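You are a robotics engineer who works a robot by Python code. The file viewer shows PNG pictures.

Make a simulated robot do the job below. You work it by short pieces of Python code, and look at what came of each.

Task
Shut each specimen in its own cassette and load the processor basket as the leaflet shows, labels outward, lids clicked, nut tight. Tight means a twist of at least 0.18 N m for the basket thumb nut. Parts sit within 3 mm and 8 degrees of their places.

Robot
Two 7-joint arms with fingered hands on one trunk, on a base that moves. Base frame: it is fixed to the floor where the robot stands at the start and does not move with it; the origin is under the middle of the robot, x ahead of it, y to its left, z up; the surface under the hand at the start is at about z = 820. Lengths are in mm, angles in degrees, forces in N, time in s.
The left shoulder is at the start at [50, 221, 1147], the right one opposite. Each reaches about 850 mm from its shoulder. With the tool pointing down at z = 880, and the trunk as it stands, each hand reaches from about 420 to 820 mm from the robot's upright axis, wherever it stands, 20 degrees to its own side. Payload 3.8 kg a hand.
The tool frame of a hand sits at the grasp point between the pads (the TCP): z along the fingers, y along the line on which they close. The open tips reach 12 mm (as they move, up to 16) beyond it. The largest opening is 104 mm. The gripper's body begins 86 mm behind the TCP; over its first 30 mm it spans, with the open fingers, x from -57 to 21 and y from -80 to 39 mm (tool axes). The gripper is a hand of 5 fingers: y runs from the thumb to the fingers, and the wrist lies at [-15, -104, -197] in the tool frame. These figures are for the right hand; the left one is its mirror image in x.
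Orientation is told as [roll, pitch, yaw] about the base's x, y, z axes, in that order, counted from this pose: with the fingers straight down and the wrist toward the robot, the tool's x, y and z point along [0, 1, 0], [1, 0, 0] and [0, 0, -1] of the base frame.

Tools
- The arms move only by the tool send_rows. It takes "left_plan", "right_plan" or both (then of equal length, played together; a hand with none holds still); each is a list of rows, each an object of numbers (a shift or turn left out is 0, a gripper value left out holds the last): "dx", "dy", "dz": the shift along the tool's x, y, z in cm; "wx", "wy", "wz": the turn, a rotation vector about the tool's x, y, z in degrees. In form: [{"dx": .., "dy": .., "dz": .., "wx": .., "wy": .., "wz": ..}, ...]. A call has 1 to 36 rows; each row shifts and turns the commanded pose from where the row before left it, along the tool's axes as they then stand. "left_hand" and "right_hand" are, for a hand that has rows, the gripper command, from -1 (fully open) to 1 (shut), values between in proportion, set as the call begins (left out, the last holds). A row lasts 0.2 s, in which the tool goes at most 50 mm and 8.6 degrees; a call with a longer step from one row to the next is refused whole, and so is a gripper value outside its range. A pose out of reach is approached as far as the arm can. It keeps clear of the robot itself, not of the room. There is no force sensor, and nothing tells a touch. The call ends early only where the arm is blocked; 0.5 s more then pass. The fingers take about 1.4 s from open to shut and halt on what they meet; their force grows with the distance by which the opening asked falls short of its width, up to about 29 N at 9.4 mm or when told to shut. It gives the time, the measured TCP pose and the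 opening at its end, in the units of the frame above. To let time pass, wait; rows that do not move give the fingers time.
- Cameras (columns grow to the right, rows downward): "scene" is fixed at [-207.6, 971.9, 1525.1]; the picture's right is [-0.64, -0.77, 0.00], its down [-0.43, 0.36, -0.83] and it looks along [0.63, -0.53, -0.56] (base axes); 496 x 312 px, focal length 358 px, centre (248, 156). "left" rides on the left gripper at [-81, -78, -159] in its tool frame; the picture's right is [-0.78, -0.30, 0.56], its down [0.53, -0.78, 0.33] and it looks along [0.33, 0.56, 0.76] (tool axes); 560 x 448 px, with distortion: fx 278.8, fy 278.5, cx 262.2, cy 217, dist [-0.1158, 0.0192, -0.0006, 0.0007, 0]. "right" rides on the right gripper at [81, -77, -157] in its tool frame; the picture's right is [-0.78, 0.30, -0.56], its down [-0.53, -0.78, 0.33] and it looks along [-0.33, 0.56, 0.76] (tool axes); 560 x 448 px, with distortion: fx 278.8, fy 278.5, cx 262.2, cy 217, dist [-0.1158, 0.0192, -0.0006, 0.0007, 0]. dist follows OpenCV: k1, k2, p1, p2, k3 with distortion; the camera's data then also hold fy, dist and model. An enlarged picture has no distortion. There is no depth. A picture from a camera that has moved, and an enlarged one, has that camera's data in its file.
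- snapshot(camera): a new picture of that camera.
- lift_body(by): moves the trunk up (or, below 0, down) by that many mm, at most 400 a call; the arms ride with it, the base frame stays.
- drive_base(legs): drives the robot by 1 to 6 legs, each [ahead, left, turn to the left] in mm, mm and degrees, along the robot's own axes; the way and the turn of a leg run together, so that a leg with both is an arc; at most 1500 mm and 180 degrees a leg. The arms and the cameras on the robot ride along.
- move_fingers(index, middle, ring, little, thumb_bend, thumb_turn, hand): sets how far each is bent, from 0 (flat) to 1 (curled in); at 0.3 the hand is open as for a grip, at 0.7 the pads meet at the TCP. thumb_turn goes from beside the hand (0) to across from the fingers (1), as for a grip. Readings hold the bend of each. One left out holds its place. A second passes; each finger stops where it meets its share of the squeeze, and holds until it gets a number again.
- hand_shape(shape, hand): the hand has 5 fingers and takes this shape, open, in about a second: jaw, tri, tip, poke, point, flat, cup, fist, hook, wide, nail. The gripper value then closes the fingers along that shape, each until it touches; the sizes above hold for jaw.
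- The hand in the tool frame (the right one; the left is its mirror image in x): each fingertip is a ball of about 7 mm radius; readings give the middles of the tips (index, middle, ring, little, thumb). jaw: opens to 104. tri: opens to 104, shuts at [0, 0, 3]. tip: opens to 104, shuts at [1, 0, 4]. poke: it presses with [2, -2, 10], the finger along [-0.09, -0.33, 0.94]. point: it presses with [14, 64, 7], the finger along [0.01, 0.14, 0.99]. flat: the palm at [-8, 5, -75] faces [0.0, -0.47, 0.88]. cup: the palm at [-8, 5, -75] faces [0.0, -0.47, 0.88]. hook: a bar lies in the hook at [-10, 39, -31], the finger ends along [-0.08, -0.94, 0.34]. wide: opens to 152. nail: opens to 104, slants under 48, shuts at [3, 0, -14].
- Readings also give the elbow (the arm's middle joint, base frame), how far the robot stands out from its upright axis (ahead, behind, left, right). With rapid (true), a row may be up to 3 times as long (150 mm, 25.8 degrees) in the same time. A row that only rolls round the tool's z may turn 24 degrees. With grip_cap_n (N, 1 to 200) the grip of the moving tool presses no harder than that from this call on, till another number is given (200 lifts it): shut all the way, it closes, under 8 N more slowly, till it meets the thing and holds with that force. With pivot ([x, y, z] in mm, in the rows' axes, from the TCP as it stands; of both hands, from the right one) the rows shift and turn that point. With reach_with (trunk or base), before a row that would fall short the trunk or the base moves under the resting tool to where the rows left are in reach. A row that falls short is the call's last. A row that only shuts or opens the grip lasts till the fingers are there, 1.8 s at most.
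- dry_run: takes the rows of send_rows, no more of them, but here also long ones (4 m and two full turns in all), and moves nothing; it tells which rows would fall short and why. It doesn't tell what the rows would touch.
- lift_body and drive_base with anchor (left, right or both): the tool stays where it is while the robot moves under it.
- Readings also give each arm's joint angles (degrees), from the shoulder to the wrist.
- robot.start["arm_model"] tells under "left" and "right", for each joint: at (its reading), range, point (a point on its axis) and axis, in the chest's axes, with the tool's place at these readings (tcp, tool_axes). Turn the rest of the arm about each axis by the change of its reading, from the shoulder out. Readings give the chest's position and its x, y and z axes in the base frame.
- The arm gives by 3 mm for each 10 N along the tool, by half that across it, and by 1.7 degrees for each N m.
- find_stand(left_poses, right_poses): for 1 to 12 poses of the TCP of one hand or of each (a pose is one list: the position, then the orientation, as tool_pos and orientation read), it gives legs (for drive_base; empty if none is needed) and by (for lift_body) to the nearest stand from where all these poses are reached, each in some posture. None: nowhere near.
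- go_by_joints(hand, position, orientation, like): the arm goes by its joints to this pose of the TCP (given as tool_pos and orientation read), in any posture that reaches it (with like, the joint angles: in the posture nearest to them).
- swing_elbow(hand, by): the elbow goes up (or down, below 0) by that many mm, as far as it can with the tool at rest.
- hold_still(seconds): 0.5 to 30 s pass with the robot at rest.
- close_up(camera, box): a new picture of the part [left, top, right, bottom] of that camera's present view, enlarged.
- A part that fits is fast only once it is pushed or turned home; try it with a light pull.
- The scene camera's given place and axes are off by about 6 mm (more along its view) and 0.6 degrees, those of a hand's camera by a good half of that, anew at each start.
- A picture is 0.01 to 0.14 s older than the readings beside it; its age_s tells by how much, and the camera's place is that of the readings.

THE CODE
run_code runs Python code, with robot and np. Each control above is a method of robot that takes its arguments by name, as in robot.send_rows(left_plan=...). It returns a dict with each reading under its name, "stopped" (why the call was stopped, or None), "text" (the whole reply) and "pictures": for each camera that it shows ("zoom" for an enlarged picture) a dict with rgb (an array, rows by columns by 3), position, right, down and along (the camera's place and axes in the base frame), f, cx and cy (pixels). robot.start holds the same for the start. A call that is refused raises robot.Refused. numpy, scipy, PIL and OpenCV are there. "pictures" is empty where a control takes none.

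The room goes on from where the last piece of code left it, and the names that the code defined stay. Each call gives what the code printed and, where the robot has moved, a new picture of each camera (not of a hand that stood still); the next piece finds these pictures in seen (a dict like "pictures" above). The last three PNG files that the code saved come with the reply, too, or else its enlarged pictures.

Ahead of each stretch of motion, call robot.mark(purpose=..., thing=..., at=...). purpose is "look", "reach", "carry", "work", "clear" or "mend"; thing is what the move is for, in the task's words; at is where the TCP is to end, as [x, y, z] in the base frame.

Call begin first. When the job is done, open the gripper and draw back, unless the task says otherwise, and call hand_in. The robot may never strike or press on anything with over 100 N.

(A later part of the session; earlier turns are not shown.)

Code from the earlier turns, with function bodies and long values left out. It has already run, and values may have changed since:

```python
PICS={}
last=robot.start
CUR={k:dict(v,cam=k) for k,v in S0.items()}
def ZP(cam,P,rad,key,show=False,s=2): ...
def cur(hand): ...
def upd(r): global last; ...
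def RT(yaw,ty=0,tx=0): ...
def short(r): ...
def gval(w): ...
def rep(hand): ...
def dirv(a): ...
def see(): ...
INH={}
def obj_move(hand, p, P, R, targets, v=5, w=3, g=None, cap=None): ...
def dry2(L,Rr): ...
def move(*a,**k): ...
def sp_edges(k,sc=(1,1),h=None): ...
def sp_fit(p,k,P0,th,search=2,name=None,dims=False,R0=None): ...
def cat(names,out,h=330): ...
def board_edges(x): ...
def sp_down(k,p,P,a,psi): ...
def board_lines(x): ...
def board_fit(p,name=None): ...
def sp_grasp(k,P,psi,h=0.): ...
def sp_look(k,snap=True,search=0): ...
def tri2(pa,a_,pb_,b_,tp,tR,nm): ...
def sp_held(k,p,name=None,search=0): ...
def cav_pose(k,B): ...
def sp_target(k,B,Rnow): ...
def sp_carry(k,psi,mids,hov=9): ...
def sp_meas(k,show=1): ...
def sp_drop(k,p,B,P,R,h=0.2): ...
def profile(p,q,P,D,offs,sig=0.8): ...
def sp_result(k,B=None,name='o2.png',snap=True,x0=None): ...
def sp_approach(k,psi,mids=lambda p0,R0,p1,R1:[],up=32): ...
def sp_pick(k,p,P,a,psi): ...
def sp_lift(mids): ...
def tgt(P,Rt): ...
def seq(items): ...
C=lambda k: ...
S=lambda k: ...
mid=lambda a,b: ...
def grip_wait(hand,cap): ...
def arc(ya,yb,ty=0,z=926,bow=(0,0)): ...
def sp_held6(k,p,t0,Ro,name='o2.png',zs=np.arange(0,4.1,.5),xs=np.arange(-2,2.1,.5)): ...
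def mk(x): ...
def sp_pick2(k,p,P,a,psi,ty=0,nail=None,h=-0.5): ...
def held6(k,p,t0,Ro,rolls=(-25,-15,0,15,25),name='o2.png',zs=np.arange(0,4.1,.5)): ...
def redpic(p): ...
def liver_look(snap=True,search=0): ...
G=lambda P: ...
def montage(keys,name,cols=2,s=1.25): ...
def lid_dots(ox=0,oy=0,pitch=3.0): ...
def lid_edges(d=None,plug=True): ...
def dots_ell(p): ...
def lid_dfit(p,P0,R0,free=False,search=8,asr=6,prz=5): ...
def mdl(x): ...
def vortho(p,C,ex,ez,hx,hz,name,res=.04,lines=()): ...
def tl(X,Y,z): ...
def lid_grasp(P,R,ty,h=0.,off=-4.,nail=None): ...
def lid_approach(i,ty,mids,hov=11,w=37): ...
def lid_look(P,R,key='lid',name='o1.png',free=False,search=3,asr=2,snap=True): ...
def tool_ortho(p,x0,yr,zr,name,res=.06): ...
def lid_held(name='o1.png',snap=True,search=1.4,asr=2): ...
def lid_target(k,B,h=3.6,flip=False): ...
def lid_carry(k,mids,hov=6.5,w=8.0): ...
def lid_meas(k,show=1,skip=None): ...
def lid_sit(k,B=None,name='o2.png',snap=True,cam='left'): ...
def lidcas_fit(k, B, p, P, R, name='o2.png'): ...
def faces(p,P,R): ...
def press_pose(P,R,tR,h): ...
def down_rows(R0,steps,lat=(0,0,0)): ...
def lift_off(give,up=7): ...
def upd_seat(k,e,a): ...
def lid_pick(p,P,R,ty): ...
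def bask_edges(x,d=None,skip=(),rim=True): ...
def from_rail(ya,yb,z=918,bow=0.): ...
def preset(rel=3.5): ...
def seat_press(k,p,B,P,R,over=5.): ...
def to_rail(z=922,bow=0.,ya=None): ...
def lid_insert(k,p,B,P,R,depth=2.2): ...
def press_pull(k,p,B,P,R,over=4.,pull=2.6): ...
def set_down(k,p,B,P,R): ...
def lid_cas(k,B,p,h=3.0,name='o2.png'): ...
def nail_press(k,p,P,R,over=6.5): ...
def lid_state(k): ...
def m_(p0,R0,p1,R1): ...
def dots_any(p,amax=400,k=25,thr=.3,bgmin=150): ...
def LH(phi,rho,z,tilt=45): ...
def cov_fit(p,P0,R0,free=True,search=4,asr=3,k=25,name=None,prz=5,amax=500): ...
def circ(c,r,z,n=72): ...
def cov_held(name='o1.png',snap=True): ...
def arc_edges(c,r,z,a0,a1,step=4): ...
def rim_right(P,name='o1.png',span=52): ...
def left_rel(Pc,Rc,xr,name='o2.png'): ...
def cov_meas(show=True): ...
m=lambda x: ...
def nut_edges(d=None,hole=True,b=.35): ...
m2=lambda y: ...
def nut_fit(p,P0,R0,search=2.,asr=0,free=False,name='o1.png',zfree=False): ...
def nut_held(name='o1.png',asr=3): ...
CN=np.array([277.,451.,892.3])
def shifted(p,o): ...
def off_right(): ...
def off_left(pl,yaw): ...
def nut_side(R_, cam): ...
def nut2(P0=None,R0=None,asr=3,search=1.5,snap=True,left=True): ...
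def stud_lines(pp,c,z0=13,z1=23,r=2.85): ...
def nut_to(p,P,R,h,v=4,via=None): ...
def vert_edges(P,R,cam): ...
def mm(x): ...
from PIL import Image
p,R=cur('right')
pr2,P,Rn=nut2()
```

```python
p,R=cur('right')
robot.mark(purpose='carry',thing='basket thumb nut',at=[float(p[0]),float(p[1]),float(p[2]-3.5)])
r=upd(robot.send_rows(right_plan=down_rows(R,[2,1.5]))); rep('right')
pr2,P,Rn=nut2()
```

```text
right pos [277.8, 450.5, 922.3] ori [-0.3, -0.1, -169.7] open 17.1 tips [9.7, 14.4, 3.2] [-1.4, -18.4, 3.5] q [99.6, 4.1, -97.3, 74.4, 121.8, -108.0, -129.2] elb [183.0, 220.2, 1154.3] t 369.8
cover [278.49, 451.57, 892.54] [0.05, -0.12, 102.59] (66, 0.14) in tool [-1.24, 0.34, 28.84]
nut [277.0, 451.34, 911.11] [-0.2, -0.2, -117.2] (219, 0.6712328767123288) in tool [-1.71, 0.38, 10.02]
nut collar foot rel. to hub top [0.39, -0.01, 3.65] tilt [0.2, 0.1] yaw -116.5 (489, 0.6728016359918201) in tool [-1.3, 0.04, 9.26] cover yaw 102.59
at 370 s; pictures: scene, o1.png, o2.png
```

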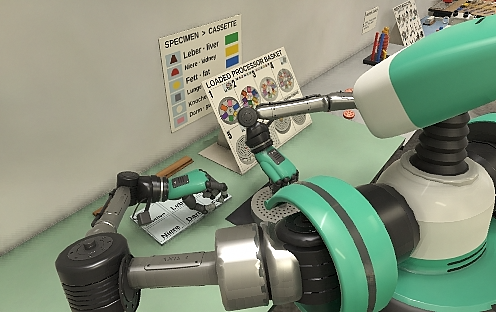

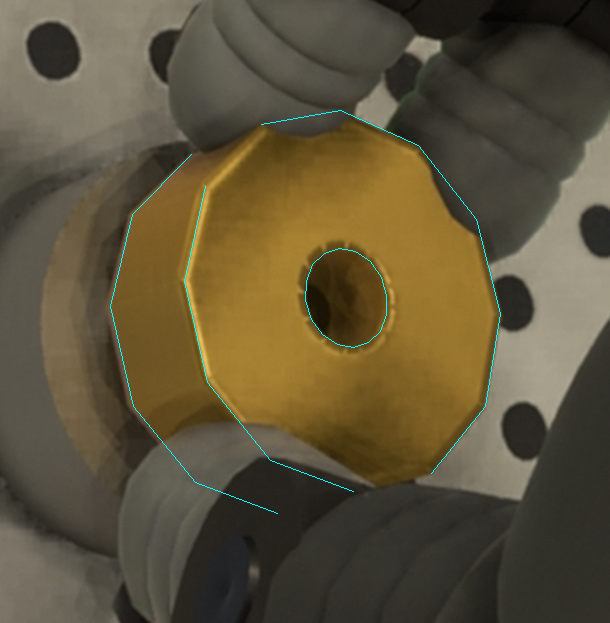

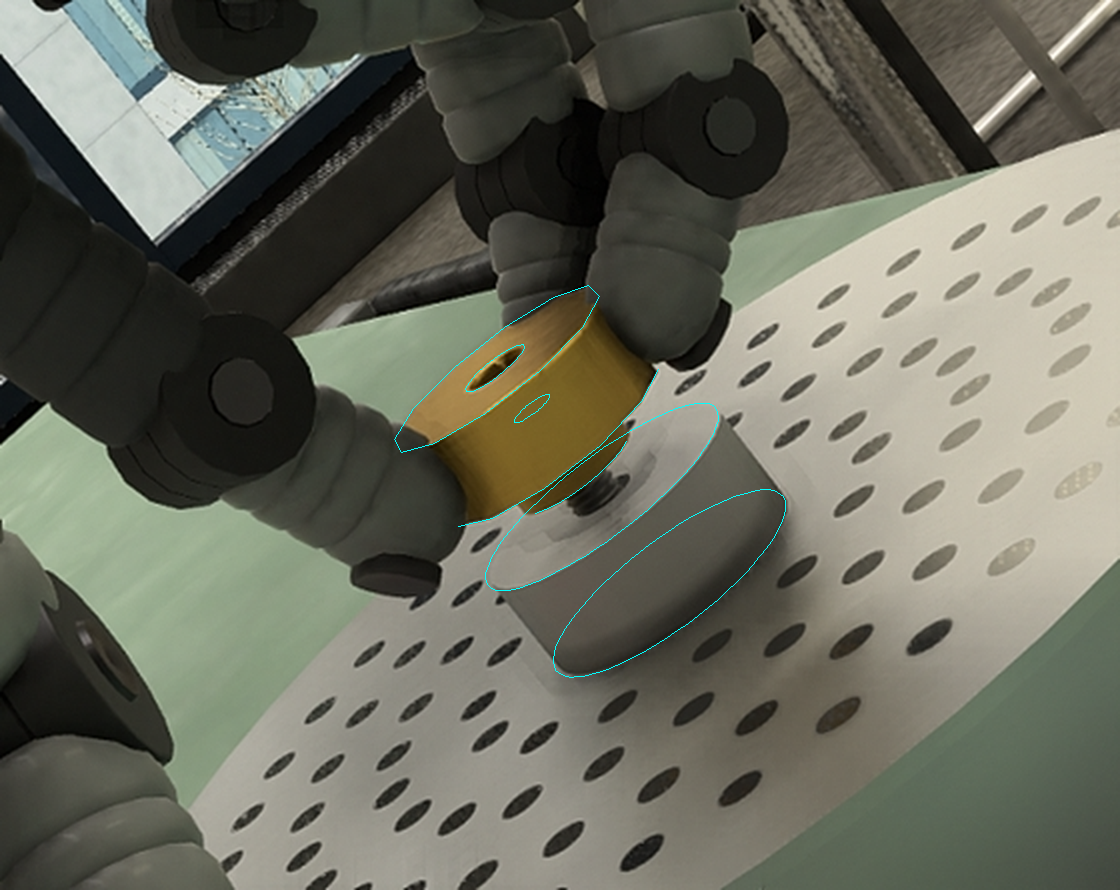

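```python
tp,tR=LH(62,71,892.4,40)
robot.mark(purpose='reach',thing='processor basket (steady it)',at=[float(a) for a in tp])
r=upd(robot.hand_shape(shape='poke',hand='left')); print(r['left_fingertips'], r['left_bend'])
for a in r['left_fingertips']:
    w=tp+tR@np.array(a); print(np.round(w,1), 'rho',round(np.linalg.norm((w-CN)[:2]),1))
print('cam',tp+tR@np.array([-81,-78,-159.]),'wrist',tp+tR@np.array([15,-104,-197.]))
see(); Image.fromarray(CUR['left']['rgb']).resize((1120,896),Image.LANCZOS).save('v_left.png')
```

```text
[[-2.4, 3.3, 4.1], [9.0, -3.1, -41.4], [24.8, -7.0, -51.5], [39.1, -8.5, -54.8], [-12.6, 0.5, -36.4]] [0.69, 0.9, 0.92, 0.92, 1.0, 0.91]
[310.4 513.2 900.3] rho 70.6
[336.5 538.  931.1] rho 105.4
[354.9 539.  936.3] rho 117.5
[369.  535.2 937.9] rho 124.7
[314.6 542.9 929.6] rho 99.3
cam [319.4 697.7 973. ] wrist [425.  691.8 985.4]
at 371 s; pictures: scene, left, v_left.png
```

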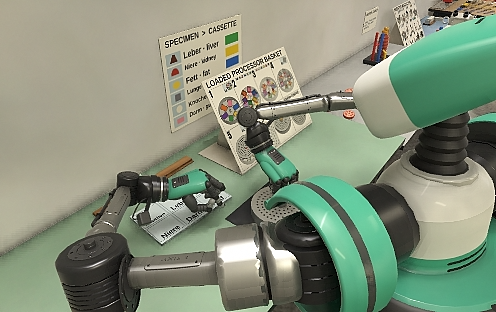

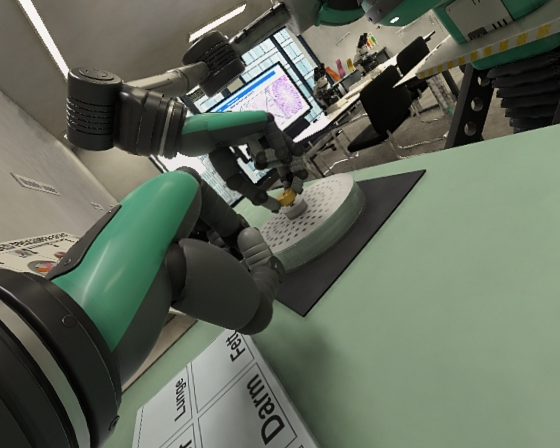

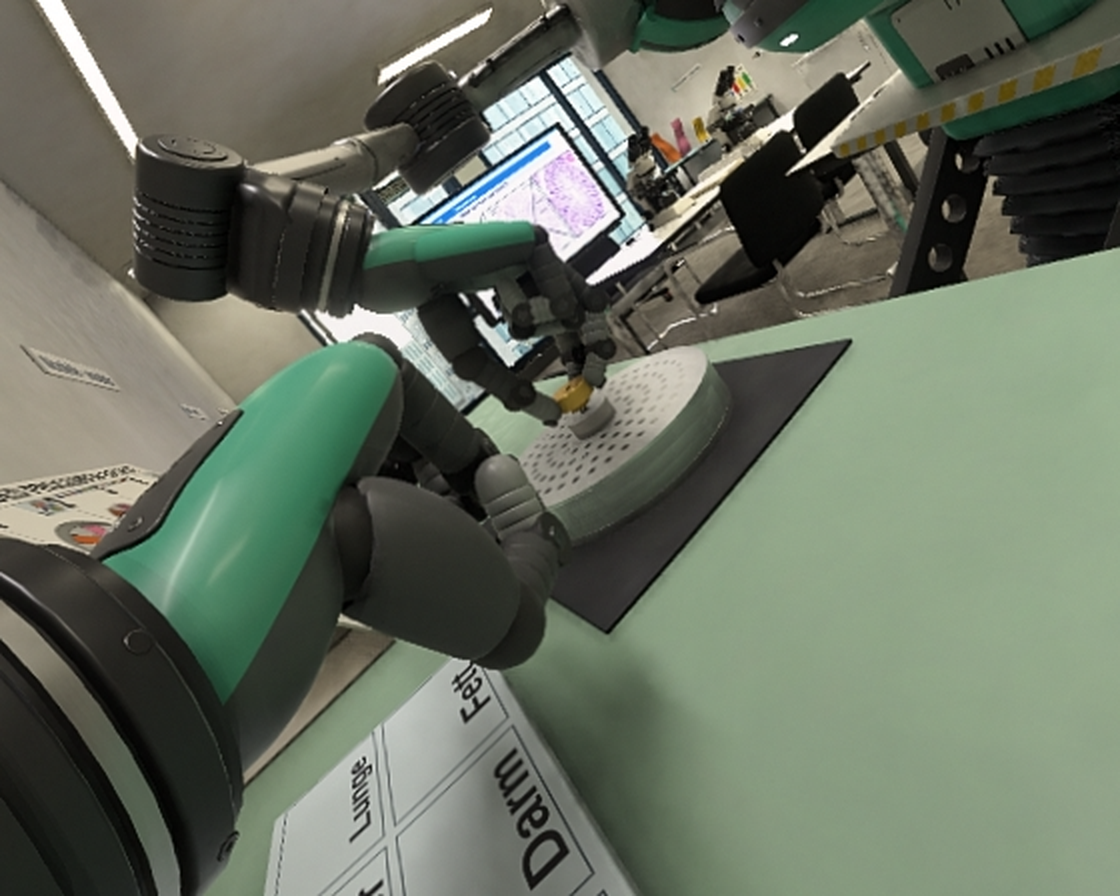

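```python
pR,RR=cur('right')
def LHp(phi,rho,zc,tilt):
    R=RT(phi-180,0,-tilt); c=np.array([CN[0],CN[1],0])+rho*dirv(phi)+[0,0,zc]; return c-R@np.array([-2.4,3.3,4.1]),R
for phi,tilt in [(62,40),(62,45),(55,45),(55,50),(45,50),(70,42)]:
    Lp=LHp(phi,72,896,tilt)
    Ls=[LHp(phi,100,915,tilt),Lp]
    yaws=[190,190]+list(np.arange(166,-70,-24))
    Rs=[(pR,RT(y)) for y in yaws]
    d=dry2(Ls,Rs); print(phi,tilt,short(d)); print('---')
print(d['text'])
```

```text
62 40 every row is in reach
---
62 45 every row is in reach
---
55 45 every row is in reach
---
55 50 every row is in reach
---
45 50 every row is in reach
---
70 42 every row is in reach
---
every row is in reach
left fingertips at the last pose, as now bent (base frame): [[302.0, 518.0, 896.0], [325.0, 547.0, 926.0], [343.0, 551.0, 930.0], [357.0, 550.0, 932.0], [303.0, 549.0, 924.0]]
right fingertips at the last pose, as now bent (base frame): [[294.0, 446.0, 915.0], [281.0, 433.0, 915.0], [256.0, 438.0, 985.0], [247.0, 431.0, 989.0], [266.0, 464.0, 916.0]]
at 371 s; pictures: scene
```

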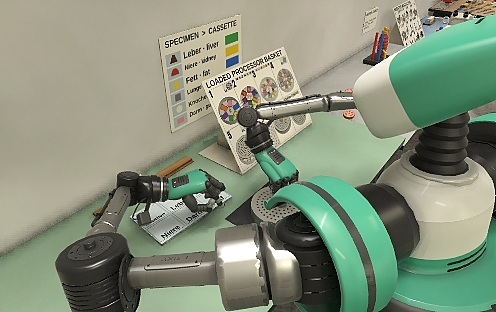

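```python
PH,TI=57,48
Lp=LHp(PH,71.5,896.0,TI)
robot.mark(purpose='reach',thing='processor basket (steady it)',at=[float(a) for a in Lp[0]])
a=LHp(PH,88,918,TI); b=LHp(PH,71.5,905,TI)
move('left',[(a[0],a[1],30),(b[0],b[1],12),(Lp[0],Lp[1],4)])
p,R=cur('left'); print('tip',p+R@np.array(last['left_fingertips'][0]), last['left_fingertips'][0], last['left_joint angles'])
see(); Image.fromarray(CUR['left']['rgb']).resize((1120,896),Image.LANCZOS).save('v_left.png'); Image.fromarray(CUR['right']['rgb']).resize((1120,896),Image.LANCZOS).save('v_right.png')
print(off_right())
```

```text
rows 8 err [-0.12, 0.93, 2.11] [-0.07, -0.11, -0.05]
left pos [320.7, 515.0, 898.4] ori [0.2, -48.0, -123.2] open 0.0 tips [-2.3, 1.8, 4.2] [-6.3, -3.0, -40.8] q [61.9, 51.2, -70.8, 82.2, 156.4, -80.7, -102.1] elb [195.3, 877.8, 1035.4] t 373.4
tip [316.4 512.6 896.9] [-2.3, 1.8, 4.2] [61.9, 51.2, -70.8, 82.2, 156.4, -80.7, -102.1]
cover [278.46, 451.65, 892.61] [0.06, -0.15, 102.59] (65, 0.14) in tool [-1.25, 0.37, 28.59]
(array([1.5, 0.7, 0.3]), np.float64(102.59065386984216))
at 373 s; pictures: scene, left, v_left.png, v_right.png
```

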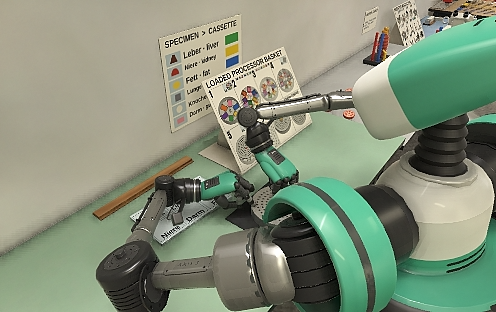

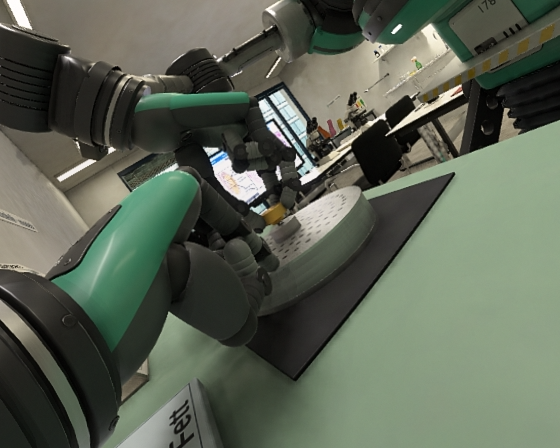

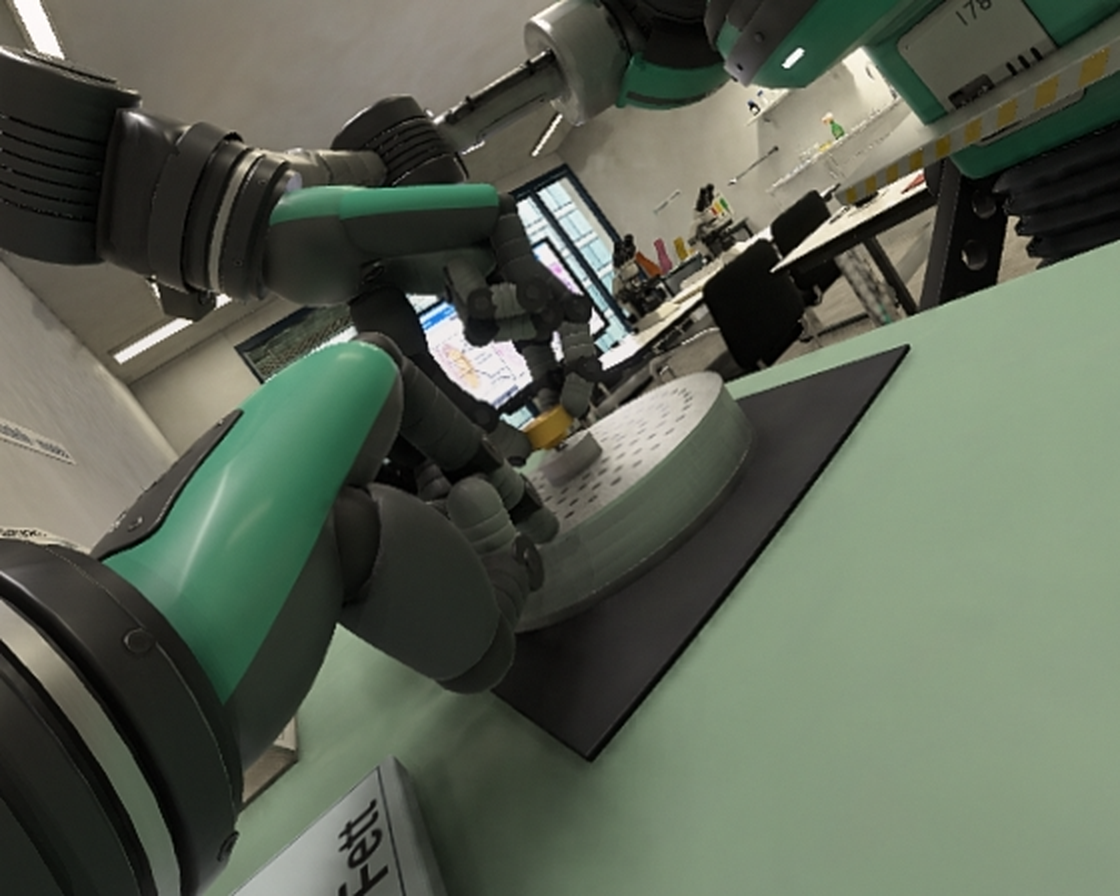

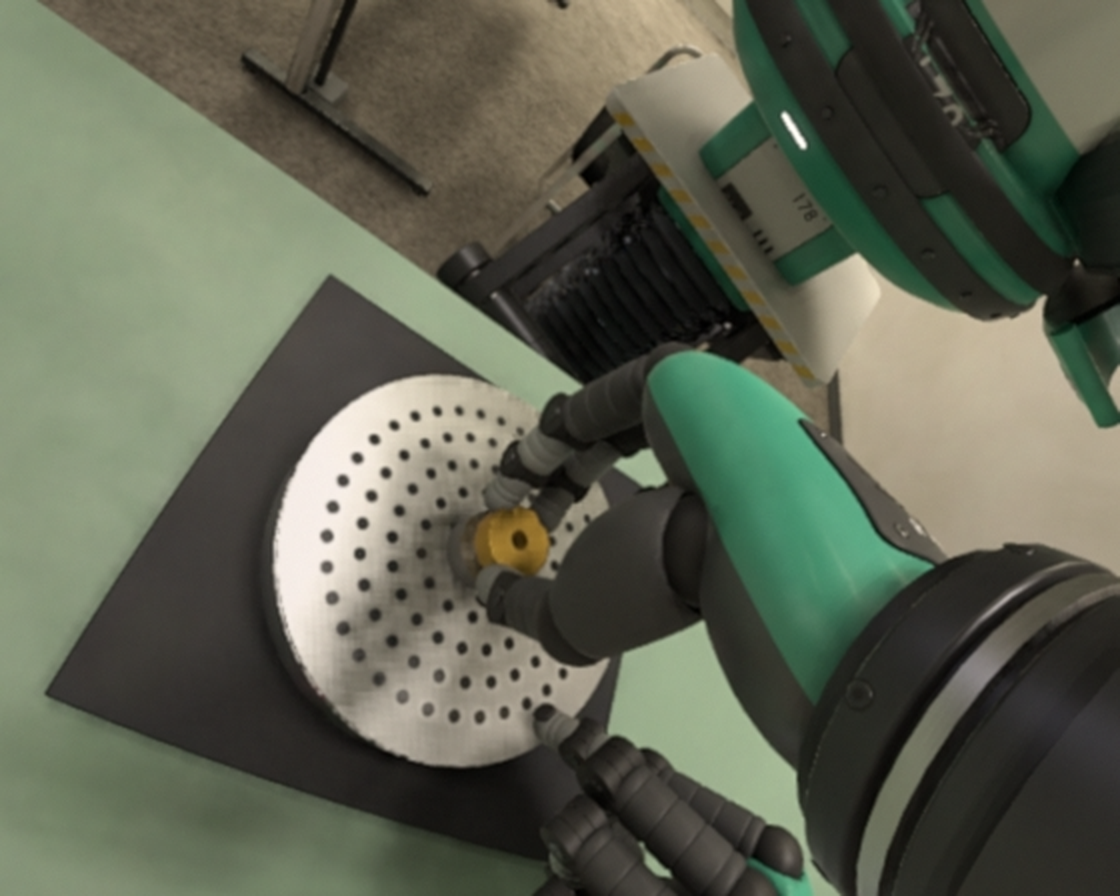

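```python
pl=ZP('left',CN+[0,0,20],28,'Lnut0'); pf=ZP('left',CN+71.5*dirv(PH)+[0,0,4],22,'Lfing')
pr2,P,Rn=nut2(snap=False)
Image.fromarray(pf['rgb']).save('lf.png')
```

```text
cover [278.46, 451.65, 892.61] [0.06, -0.15, 102.59] (65, 0.14) in tool [-1.25, 0.37, 28.59]
nut [277.38, 451.05, 911.63] [-0.1, -0.2, -116.9] (209, 0.7320574162679426) in tool [-1.37, 0.08, 9.26]
nut collar foot rel. to hub top [0.49, -0.19, 3.76] tilt [0.6, 0.4] yaw -116.7 (302, 0.6225165562913907) in tool [-1.14, -0.03, 8.9] cover yaw 102.59
at 373 s; pictures: o1.png, o2.png, lf.png
```

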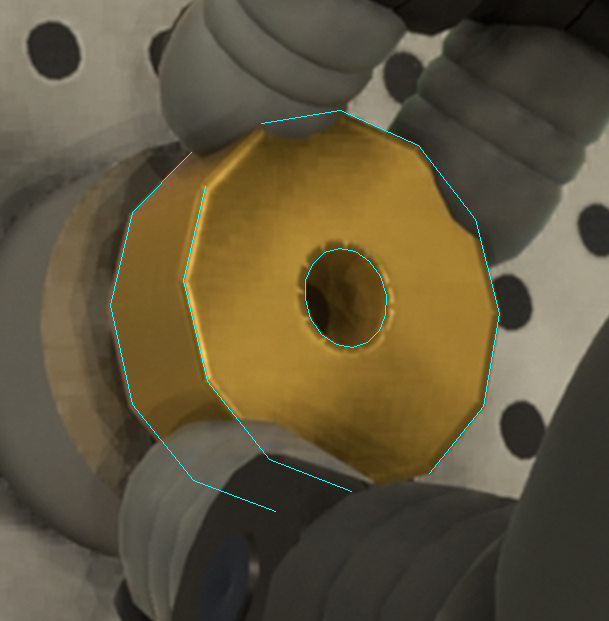

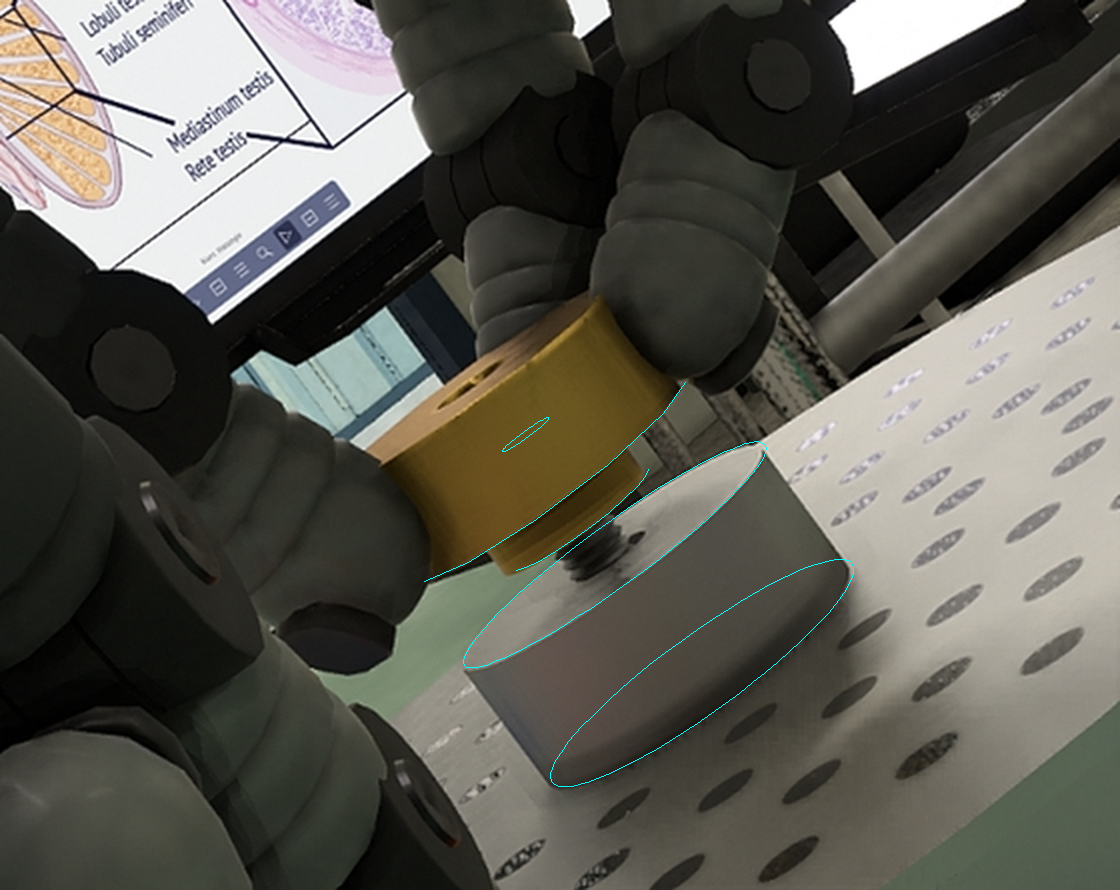

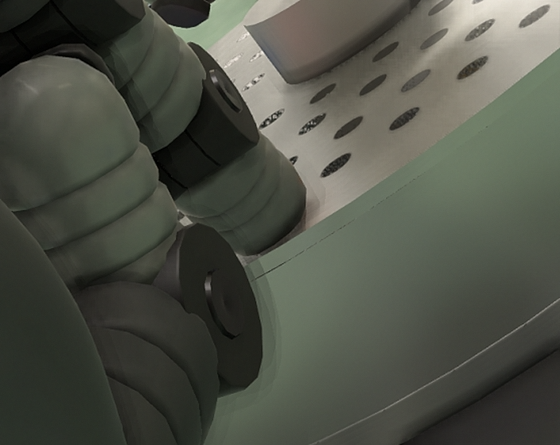

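```python
def roll_rows(total,dz=0.,step=22.):
    n=int(np.ceil(abs(total)/step))+1; w=np.ones(n); 
    if n>=3: w[0]=w[-1]=0.5
    w=w/w.sum()
    return [dict(wz=float(total*a),dz=float(dz*a/10)) for a in w]
def roll_rows_pure(total,step=22.):
    return [dict(wz=r['wz']) for r in roll_rows(total,0,step)]
for tot in (255,280,300):
    try:
        d=robot.dry_run(right_plan=roll_rows_pure(tot),pivot=[-1.2,0,0]); print(tot,short(d))
    except Exception as e: print('ERR',e)
try:
    d=robot.dry_run(right_plan=roll_rows(130,0.5),pivot=[-1.2,0,0]); print(short(d))
except Exception as e: print('ERR',e)
p,R=cur('right')
robot.mark(purpose='work',thing='basket thumb nut',at=[float(p[0]),float(p[1]),float(p[2]-1)])
try:
    r=upd(robot.send_rows(right_plan=roll_rows_pure(130),pivot=[-1.2,0,0])); rep('right'); print(r['text'][:200])
except robot.Refused as e:
    print('REFUSED',e)
see()
Image.fromarray(ZP('left',CN+[0,0,20],28,'Lnut1')['rgb']).resize((1120,896),Image.LANCZOS).save('l1.png')
Image.fromarray(ZP('right',CN+[0,0,22],30,'Rnut1')['rgb']).resize((1120,896),Image.LANCZOS).save('r1.png')
print(off_right())
```

```text
255 every row is in reach
280 every row is in reach
300 every row is in reach
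every row is in reach
right pos [275.9, 453.3, 921.0] ori [0.2, -0.3, 60.1] open 17.7 tips [9.5, 12.7, 3.9] [-1.3, -17.3, 2.1] q [126.3, 33.6, -122.3, 122.1, 93.5, -28.0, 13.8] elb [91.9, 87.2, 1249.1] t 375.3
clock: 375.3
left_tool_pos: [321.5, 513.1, 898.9]
left_orientation: [0.3, -48.3, -123.2]
left_opening: 0.0
left_shape: poke
left_bend: [0.71, 0.93, 0.95, 0.96, 1.0, 1.0]
left_fingertips: [[-2.6, 0.2, 
cover [276.04, 451.43, 893.27] [-0.17, 0.13, 102.63] (62, 0.15) in tool [-1.16, -0.92, 28.06]
(array([-1. ,  0.4,  1. ]), np.float64(102.63386924537865))
at 375 s; pictures: scene, right, l1.png, r1.png
```

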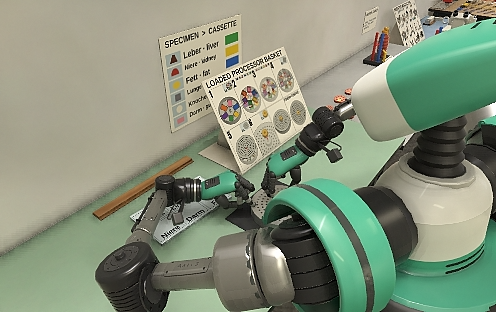

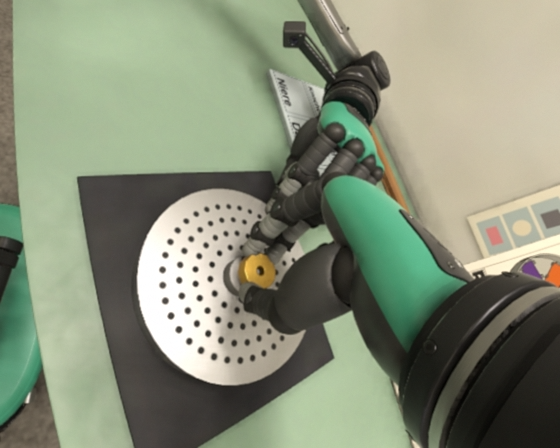

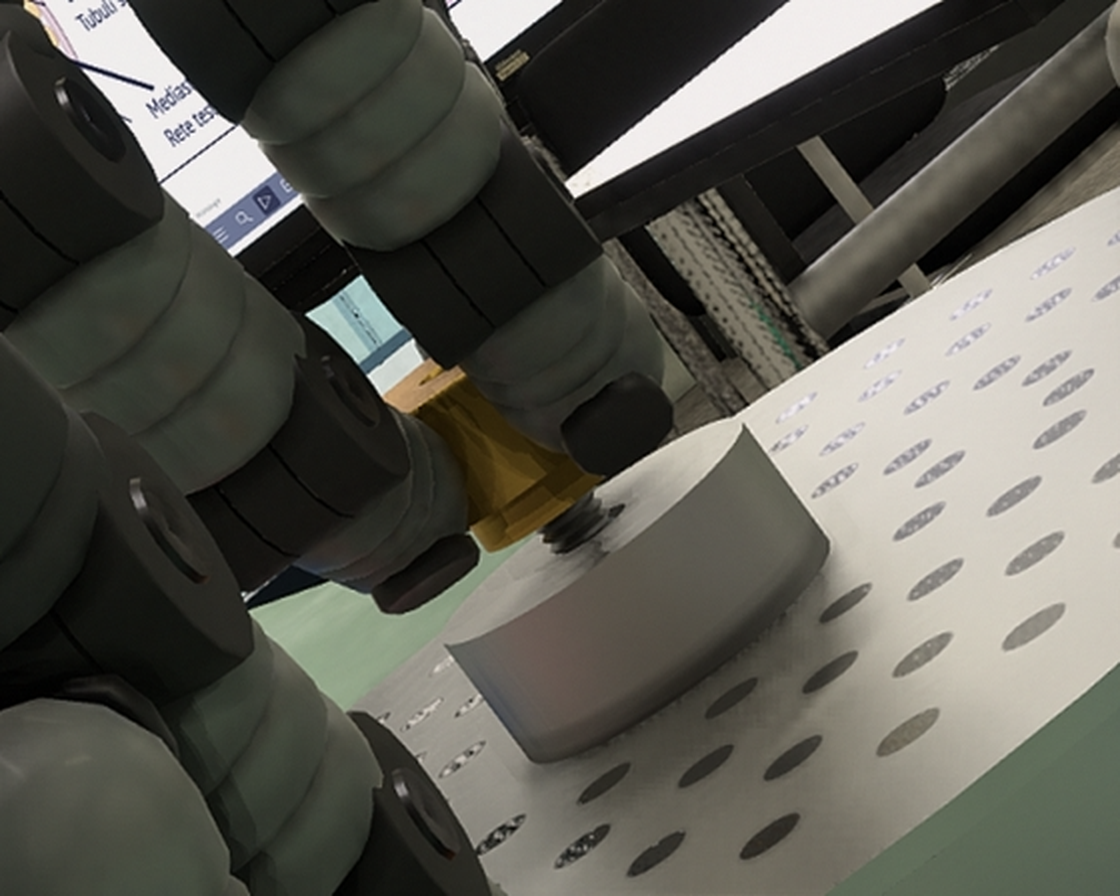

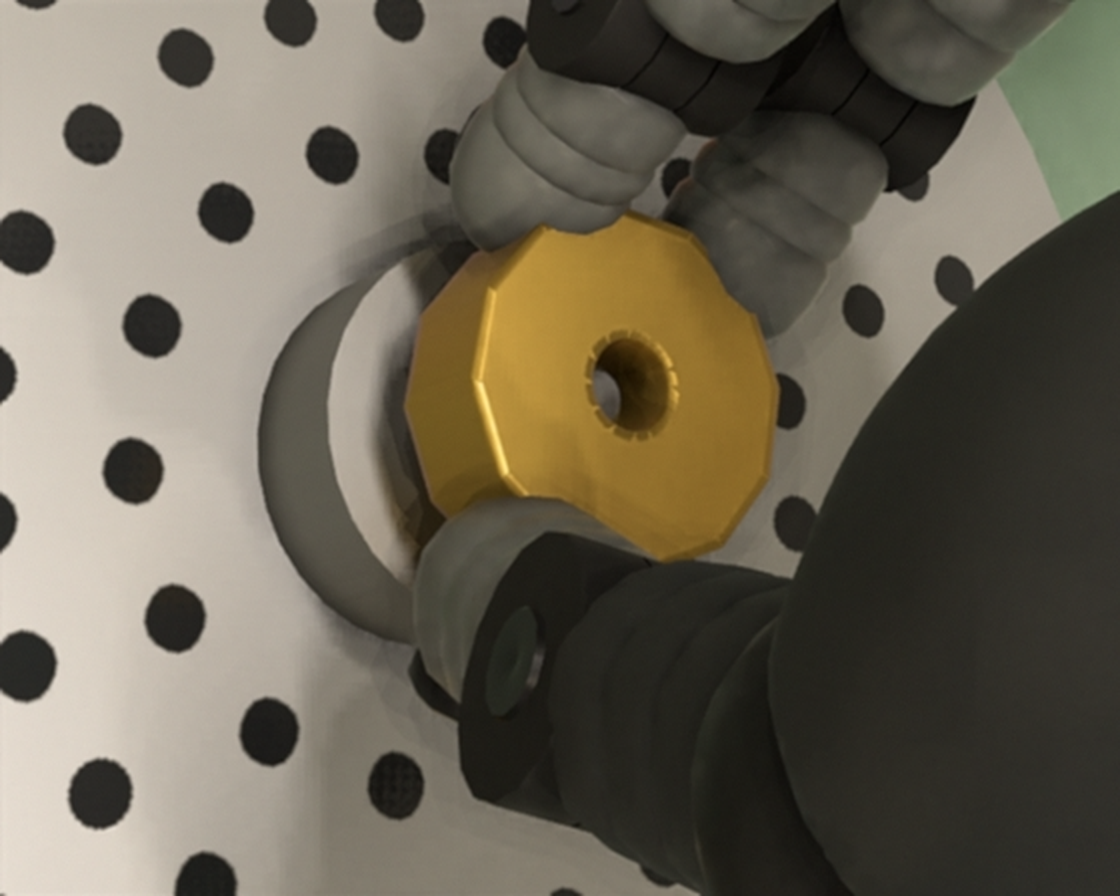

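```python
pr2,P,Rn=nut2(snap=False)
print(last['left_fingertips'],last['left_tool_pos'])
a=PICS['Lnut0']['rgb']; b=PICS['Lnut1']['rgb']
print(a.shape,PICS['Lnut0']['f'],PICS['Lnut1']['f'])
im=Image.new('RGB',(1200,600))
im.paste(Image.fromarray(a).crop((230,220,350,340)).resize((600,600),Image.LANCZOS),(0,0)); im.paste(Image.fromarray(b).crop((220,208,340,328)).resize((600,600),Image.LANCZOS),(600,0)); im.save('cmp.png')
```

```text
cover [276.04, 451.43, 893.27] [-0.17, 0.13, 102.63] (62, 0.15) in tool [-1.16, -0.92, 28.06]
nut [277.84, 451.15, 911.46] [-0.5, -1.3, 117.3] (177, 0.5254237288135594) in tool [-1.79, -0.14, 8.9]
nut collar foot rel. to hub top [3.63, 1.02, 0.01] tilt [-2.0, -2.0] yaw 118.5 (261, 0.46360153256704983) in tool [-3.73, 1.78, 12.16] cover yaw 102.63
[[-2.6, 0.2, 3.1], [8.8, -3.7, -47.5], [25.8, -6.8, -54.7], [38.1, -9.0, -62.0], [-6.3, -3.0, -40.8]] [321.5, 513.1, 898.9]
(445, 560, 3) 1648.6 1646.3
at 375 s; pictures: o1.png, o2.png, cmp.png
```

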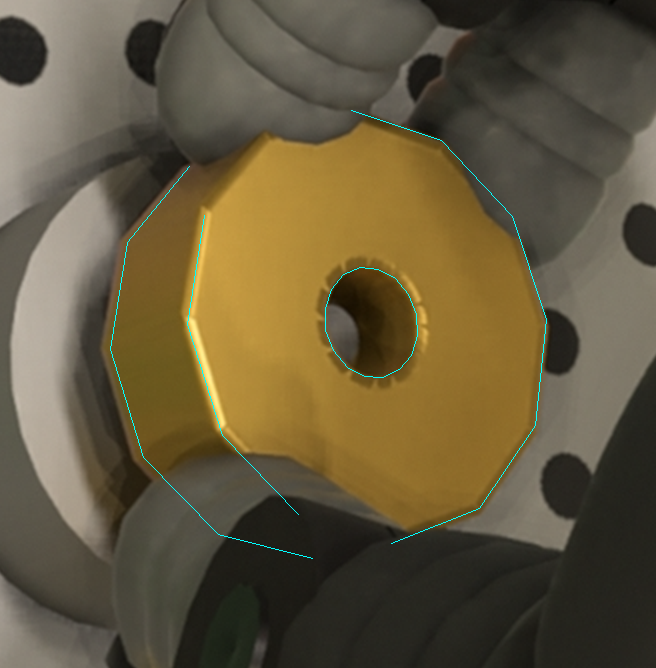

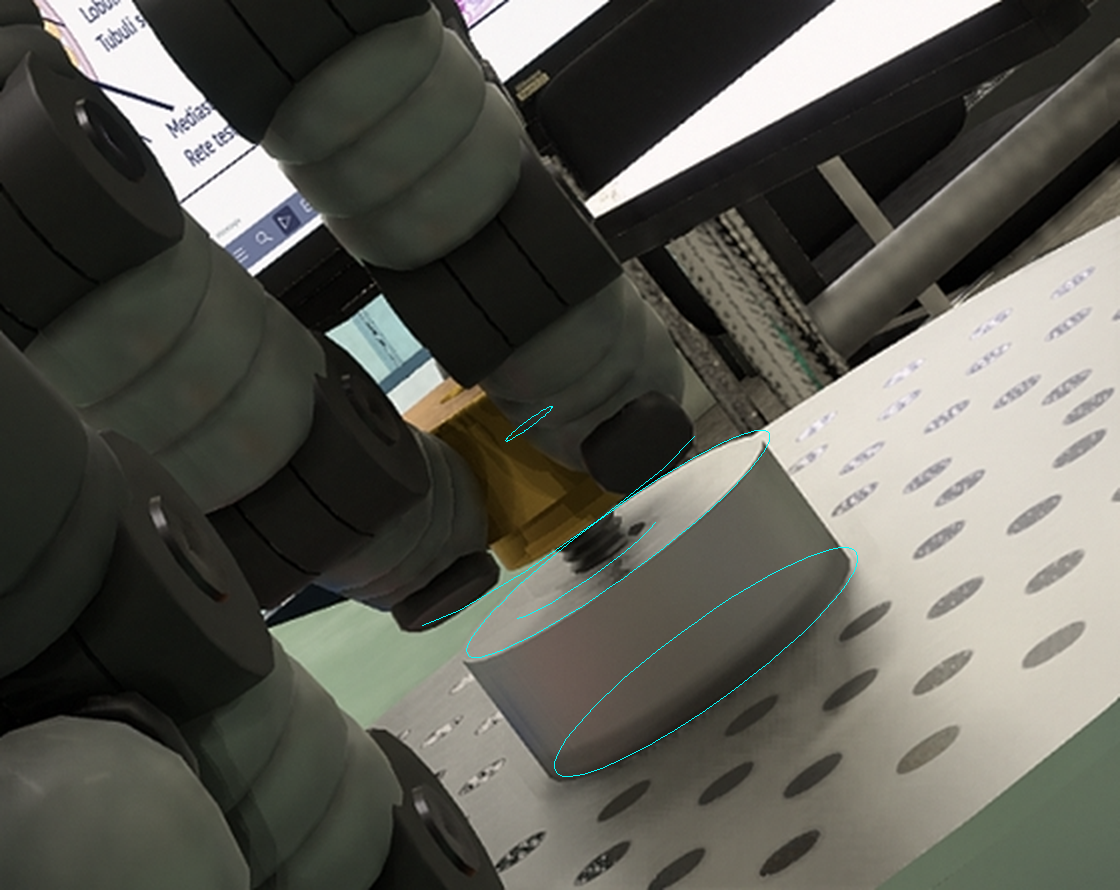

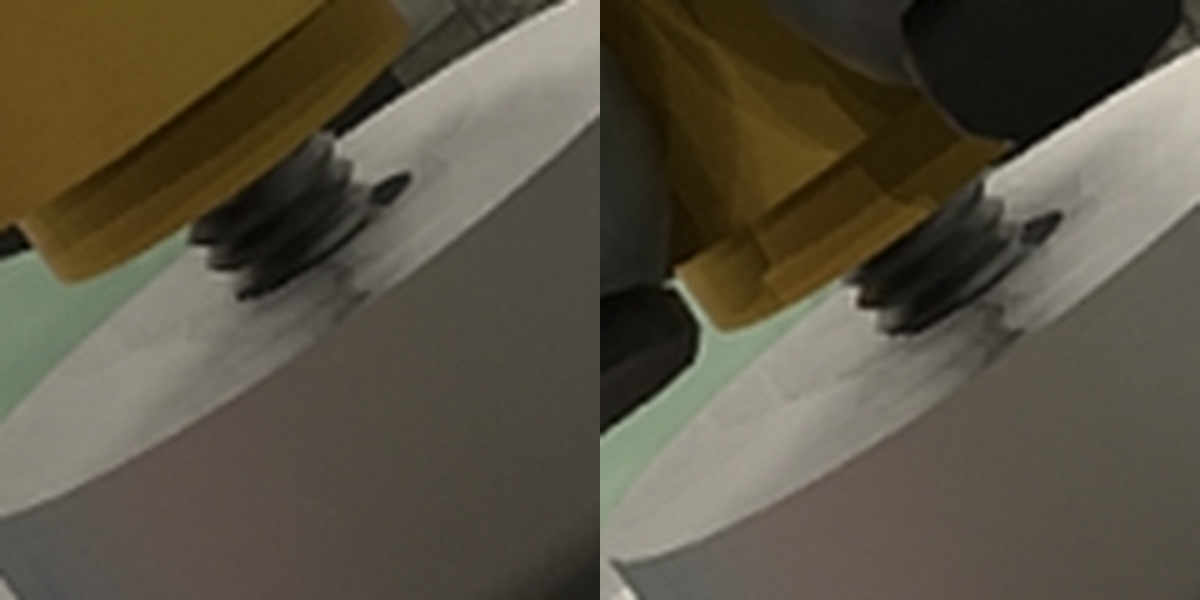

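```python
INH['right']=(np.array([-1.2,0.,8.9]),INH['right'][1])
rows=roll_rows_pure(170,20)
d=robot.dry_run(right_plan=rows,pivot=[-1.2,0,0]); print(short(d))
if 'every row is in reach' in d['text']:
    r=upd(robot.send_rows(right_plan=rows,pivot=[-1.2,0,0])); rep('right'); rep('left')
def look(k):
    see()
    a=ZP('left',CN+[0,0,20],28,'Lnut%s'%k); b=ZP('right',CN+[0,0,22],30,'Rnut%s'%k)
    Image.fromarray(a['rgb']).resize((1120,896),Image.LANCZOS).save('l1.png'); Image.fromarray(b['rgb']).resize((1120,896),Image.LANCZOS).save('r1.png')
    return off_right()
print(look(2))
```

```text
every row is in reach
right pos [281.1, 449.4, 920.7] ori [0.0, 0.1, -110.1] open 16.1 tips [8.5, 13.2, 3.4] [0.3, -18.2, 3.4] q [133.1, -14.5, -127.8, 85.7, 131.2, -91.7, 172.4] elb [144.4, 321.3, 1288.9] t 378.0
left pos [321.2, 513.8, 897.7] ori [0.1, -48.2, -123.1] open 0.0 tips [-2.1, 0.9, 3.4] [-6.3, -3.0, -40.8] q [62.2, 51.4, -70.7, 82.5, 156.5, -80.7, -101.9] elb [193.2, 876.6, 1033.8] t 378.0
cover [277.81, 452.27, 892.93] [0.08, -0.1, 102.58] (58, 0.14) in tool [-3.18, -0.76, 27.48]
(array([0.8, 1.3, 0.6]), np.float64(102.58408547290524))
at 378 s; pictures: scene, right, l1.png, r1.png
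```

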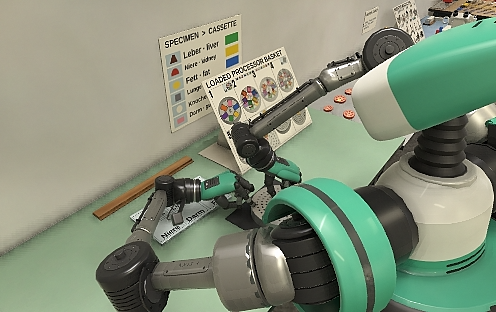

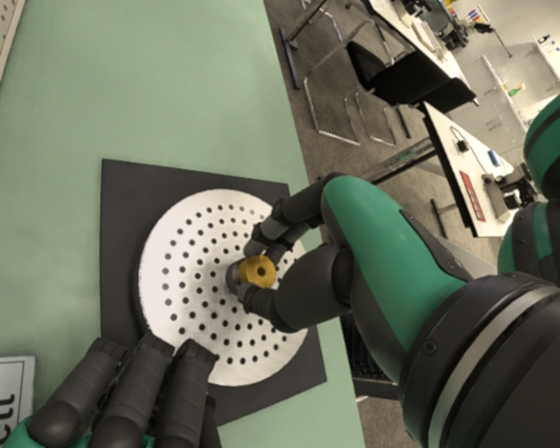

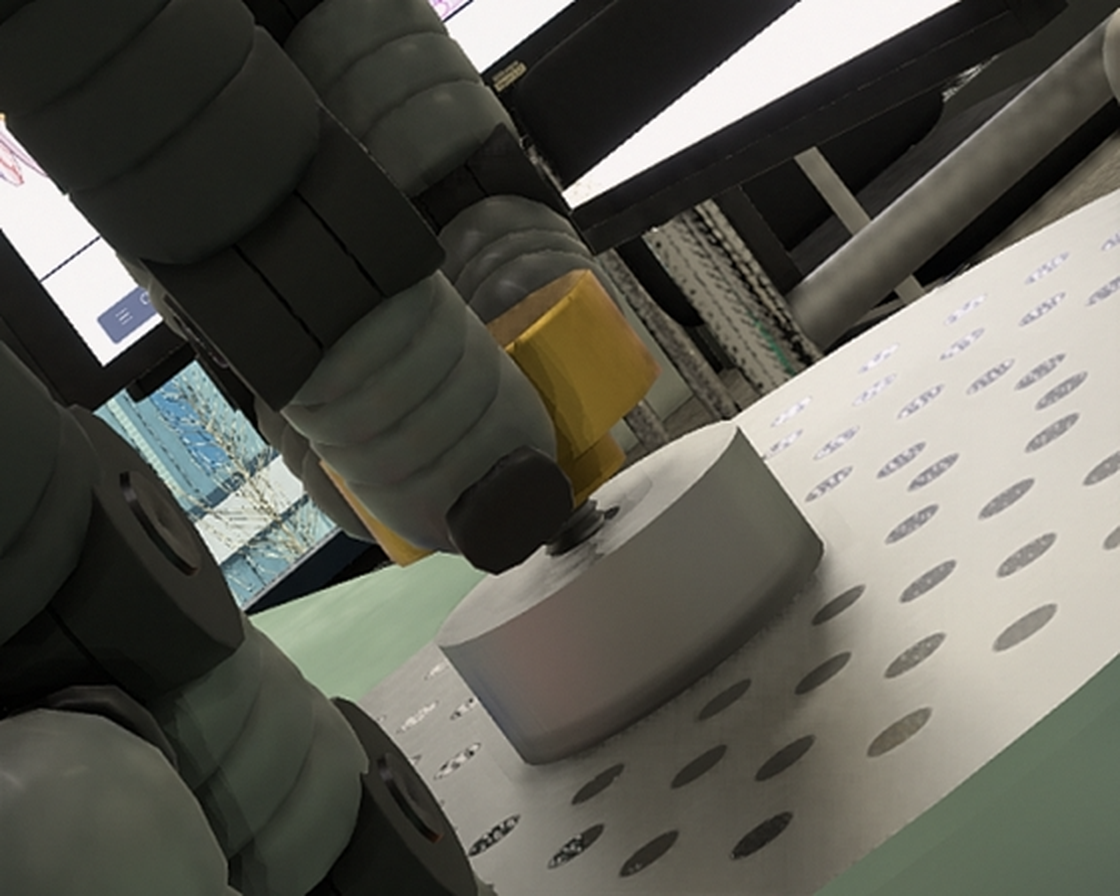

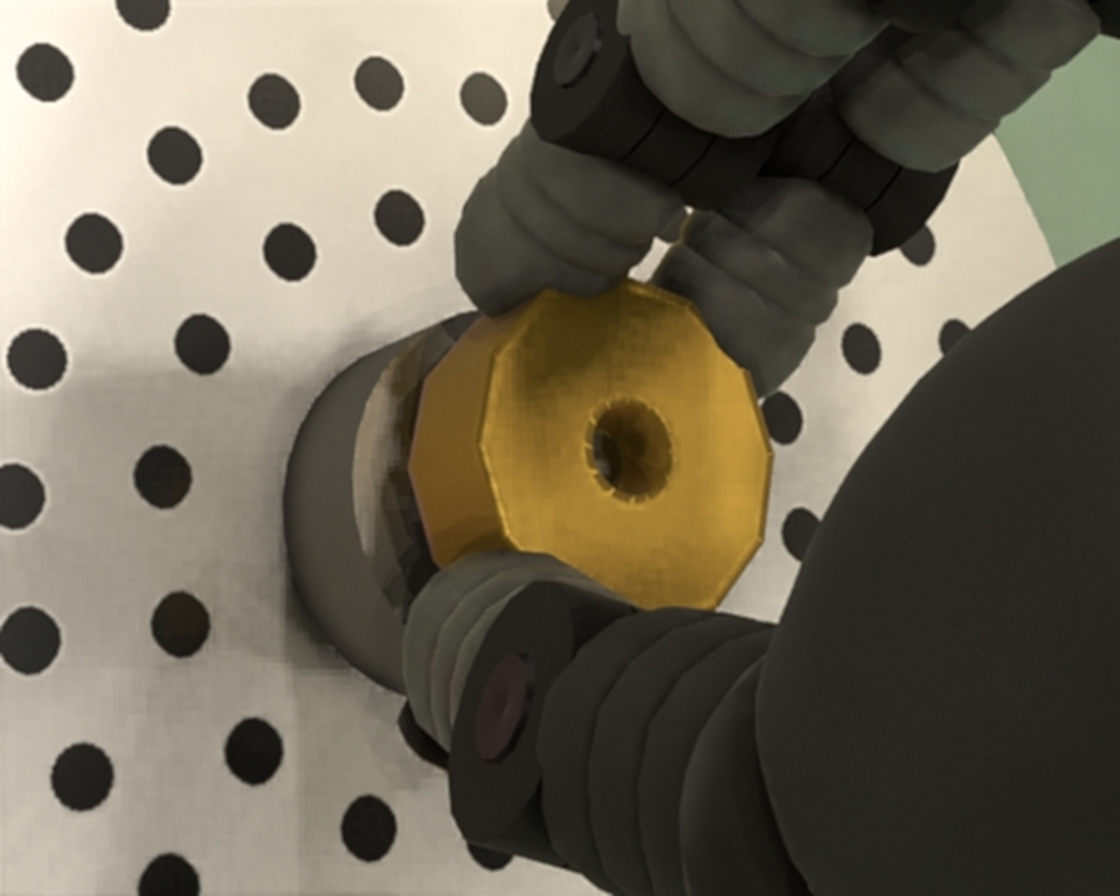

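```python
p,R=cur('right')
robot.mark(purpose='work',thing='basket thumb nut',at=[float(CN[0]+.5),float(CN[1]),float(p[2]-1)])
rows=[dict(dx=0.)]+roll_rows_pure(-302,23)
d=robot.dry_run(right_plan=rows,pivot=[-1.2,0,0]); print(short(d))
if 'every row is in reach' in d['text']:
    r=upd(robot.send_rows(right_plan=rows,right_hand=gval(38),pivot=[-1.2,0,0])); rep('right'); rep('left')
print(look(3))
```

```text
every row is in reach
right pos [277.3, 451.4, 919.7] ori [-0.5, -0.3, -167.8] open 37.9 tips [7.7, 25.8, 3.8] [-1.6, -27.2, 2.8] q [101.8, 3.4, -99.8, 74.4, 123.8, -107.2, -131.6] elb [184.1, 223.7, 1162.4] t 383.0
left pos [321.5, 513.8, 897.7] ori [0.2, -48.1, -123.1] open 0.0 tips [-2.1, 0.9, 3.4] [-6.3, -3.0, -40.8] q [62.1, 51.3, -70.8, 82.2, 156.5, -80.8, -102.1] elb [193.6, 877.3, 1032.8] t 383.0
cover [278.54, 451.54, 892.35] [0.06, -0.08, 102.71] (59, 0.13) in tool [-0.49, 0.29, 26.39]
(array([1.5, 0.5, 0.1]), np.float64(102.70717706647903))
at 383 s; pictures: scene, right, l1.png, r1.png
```

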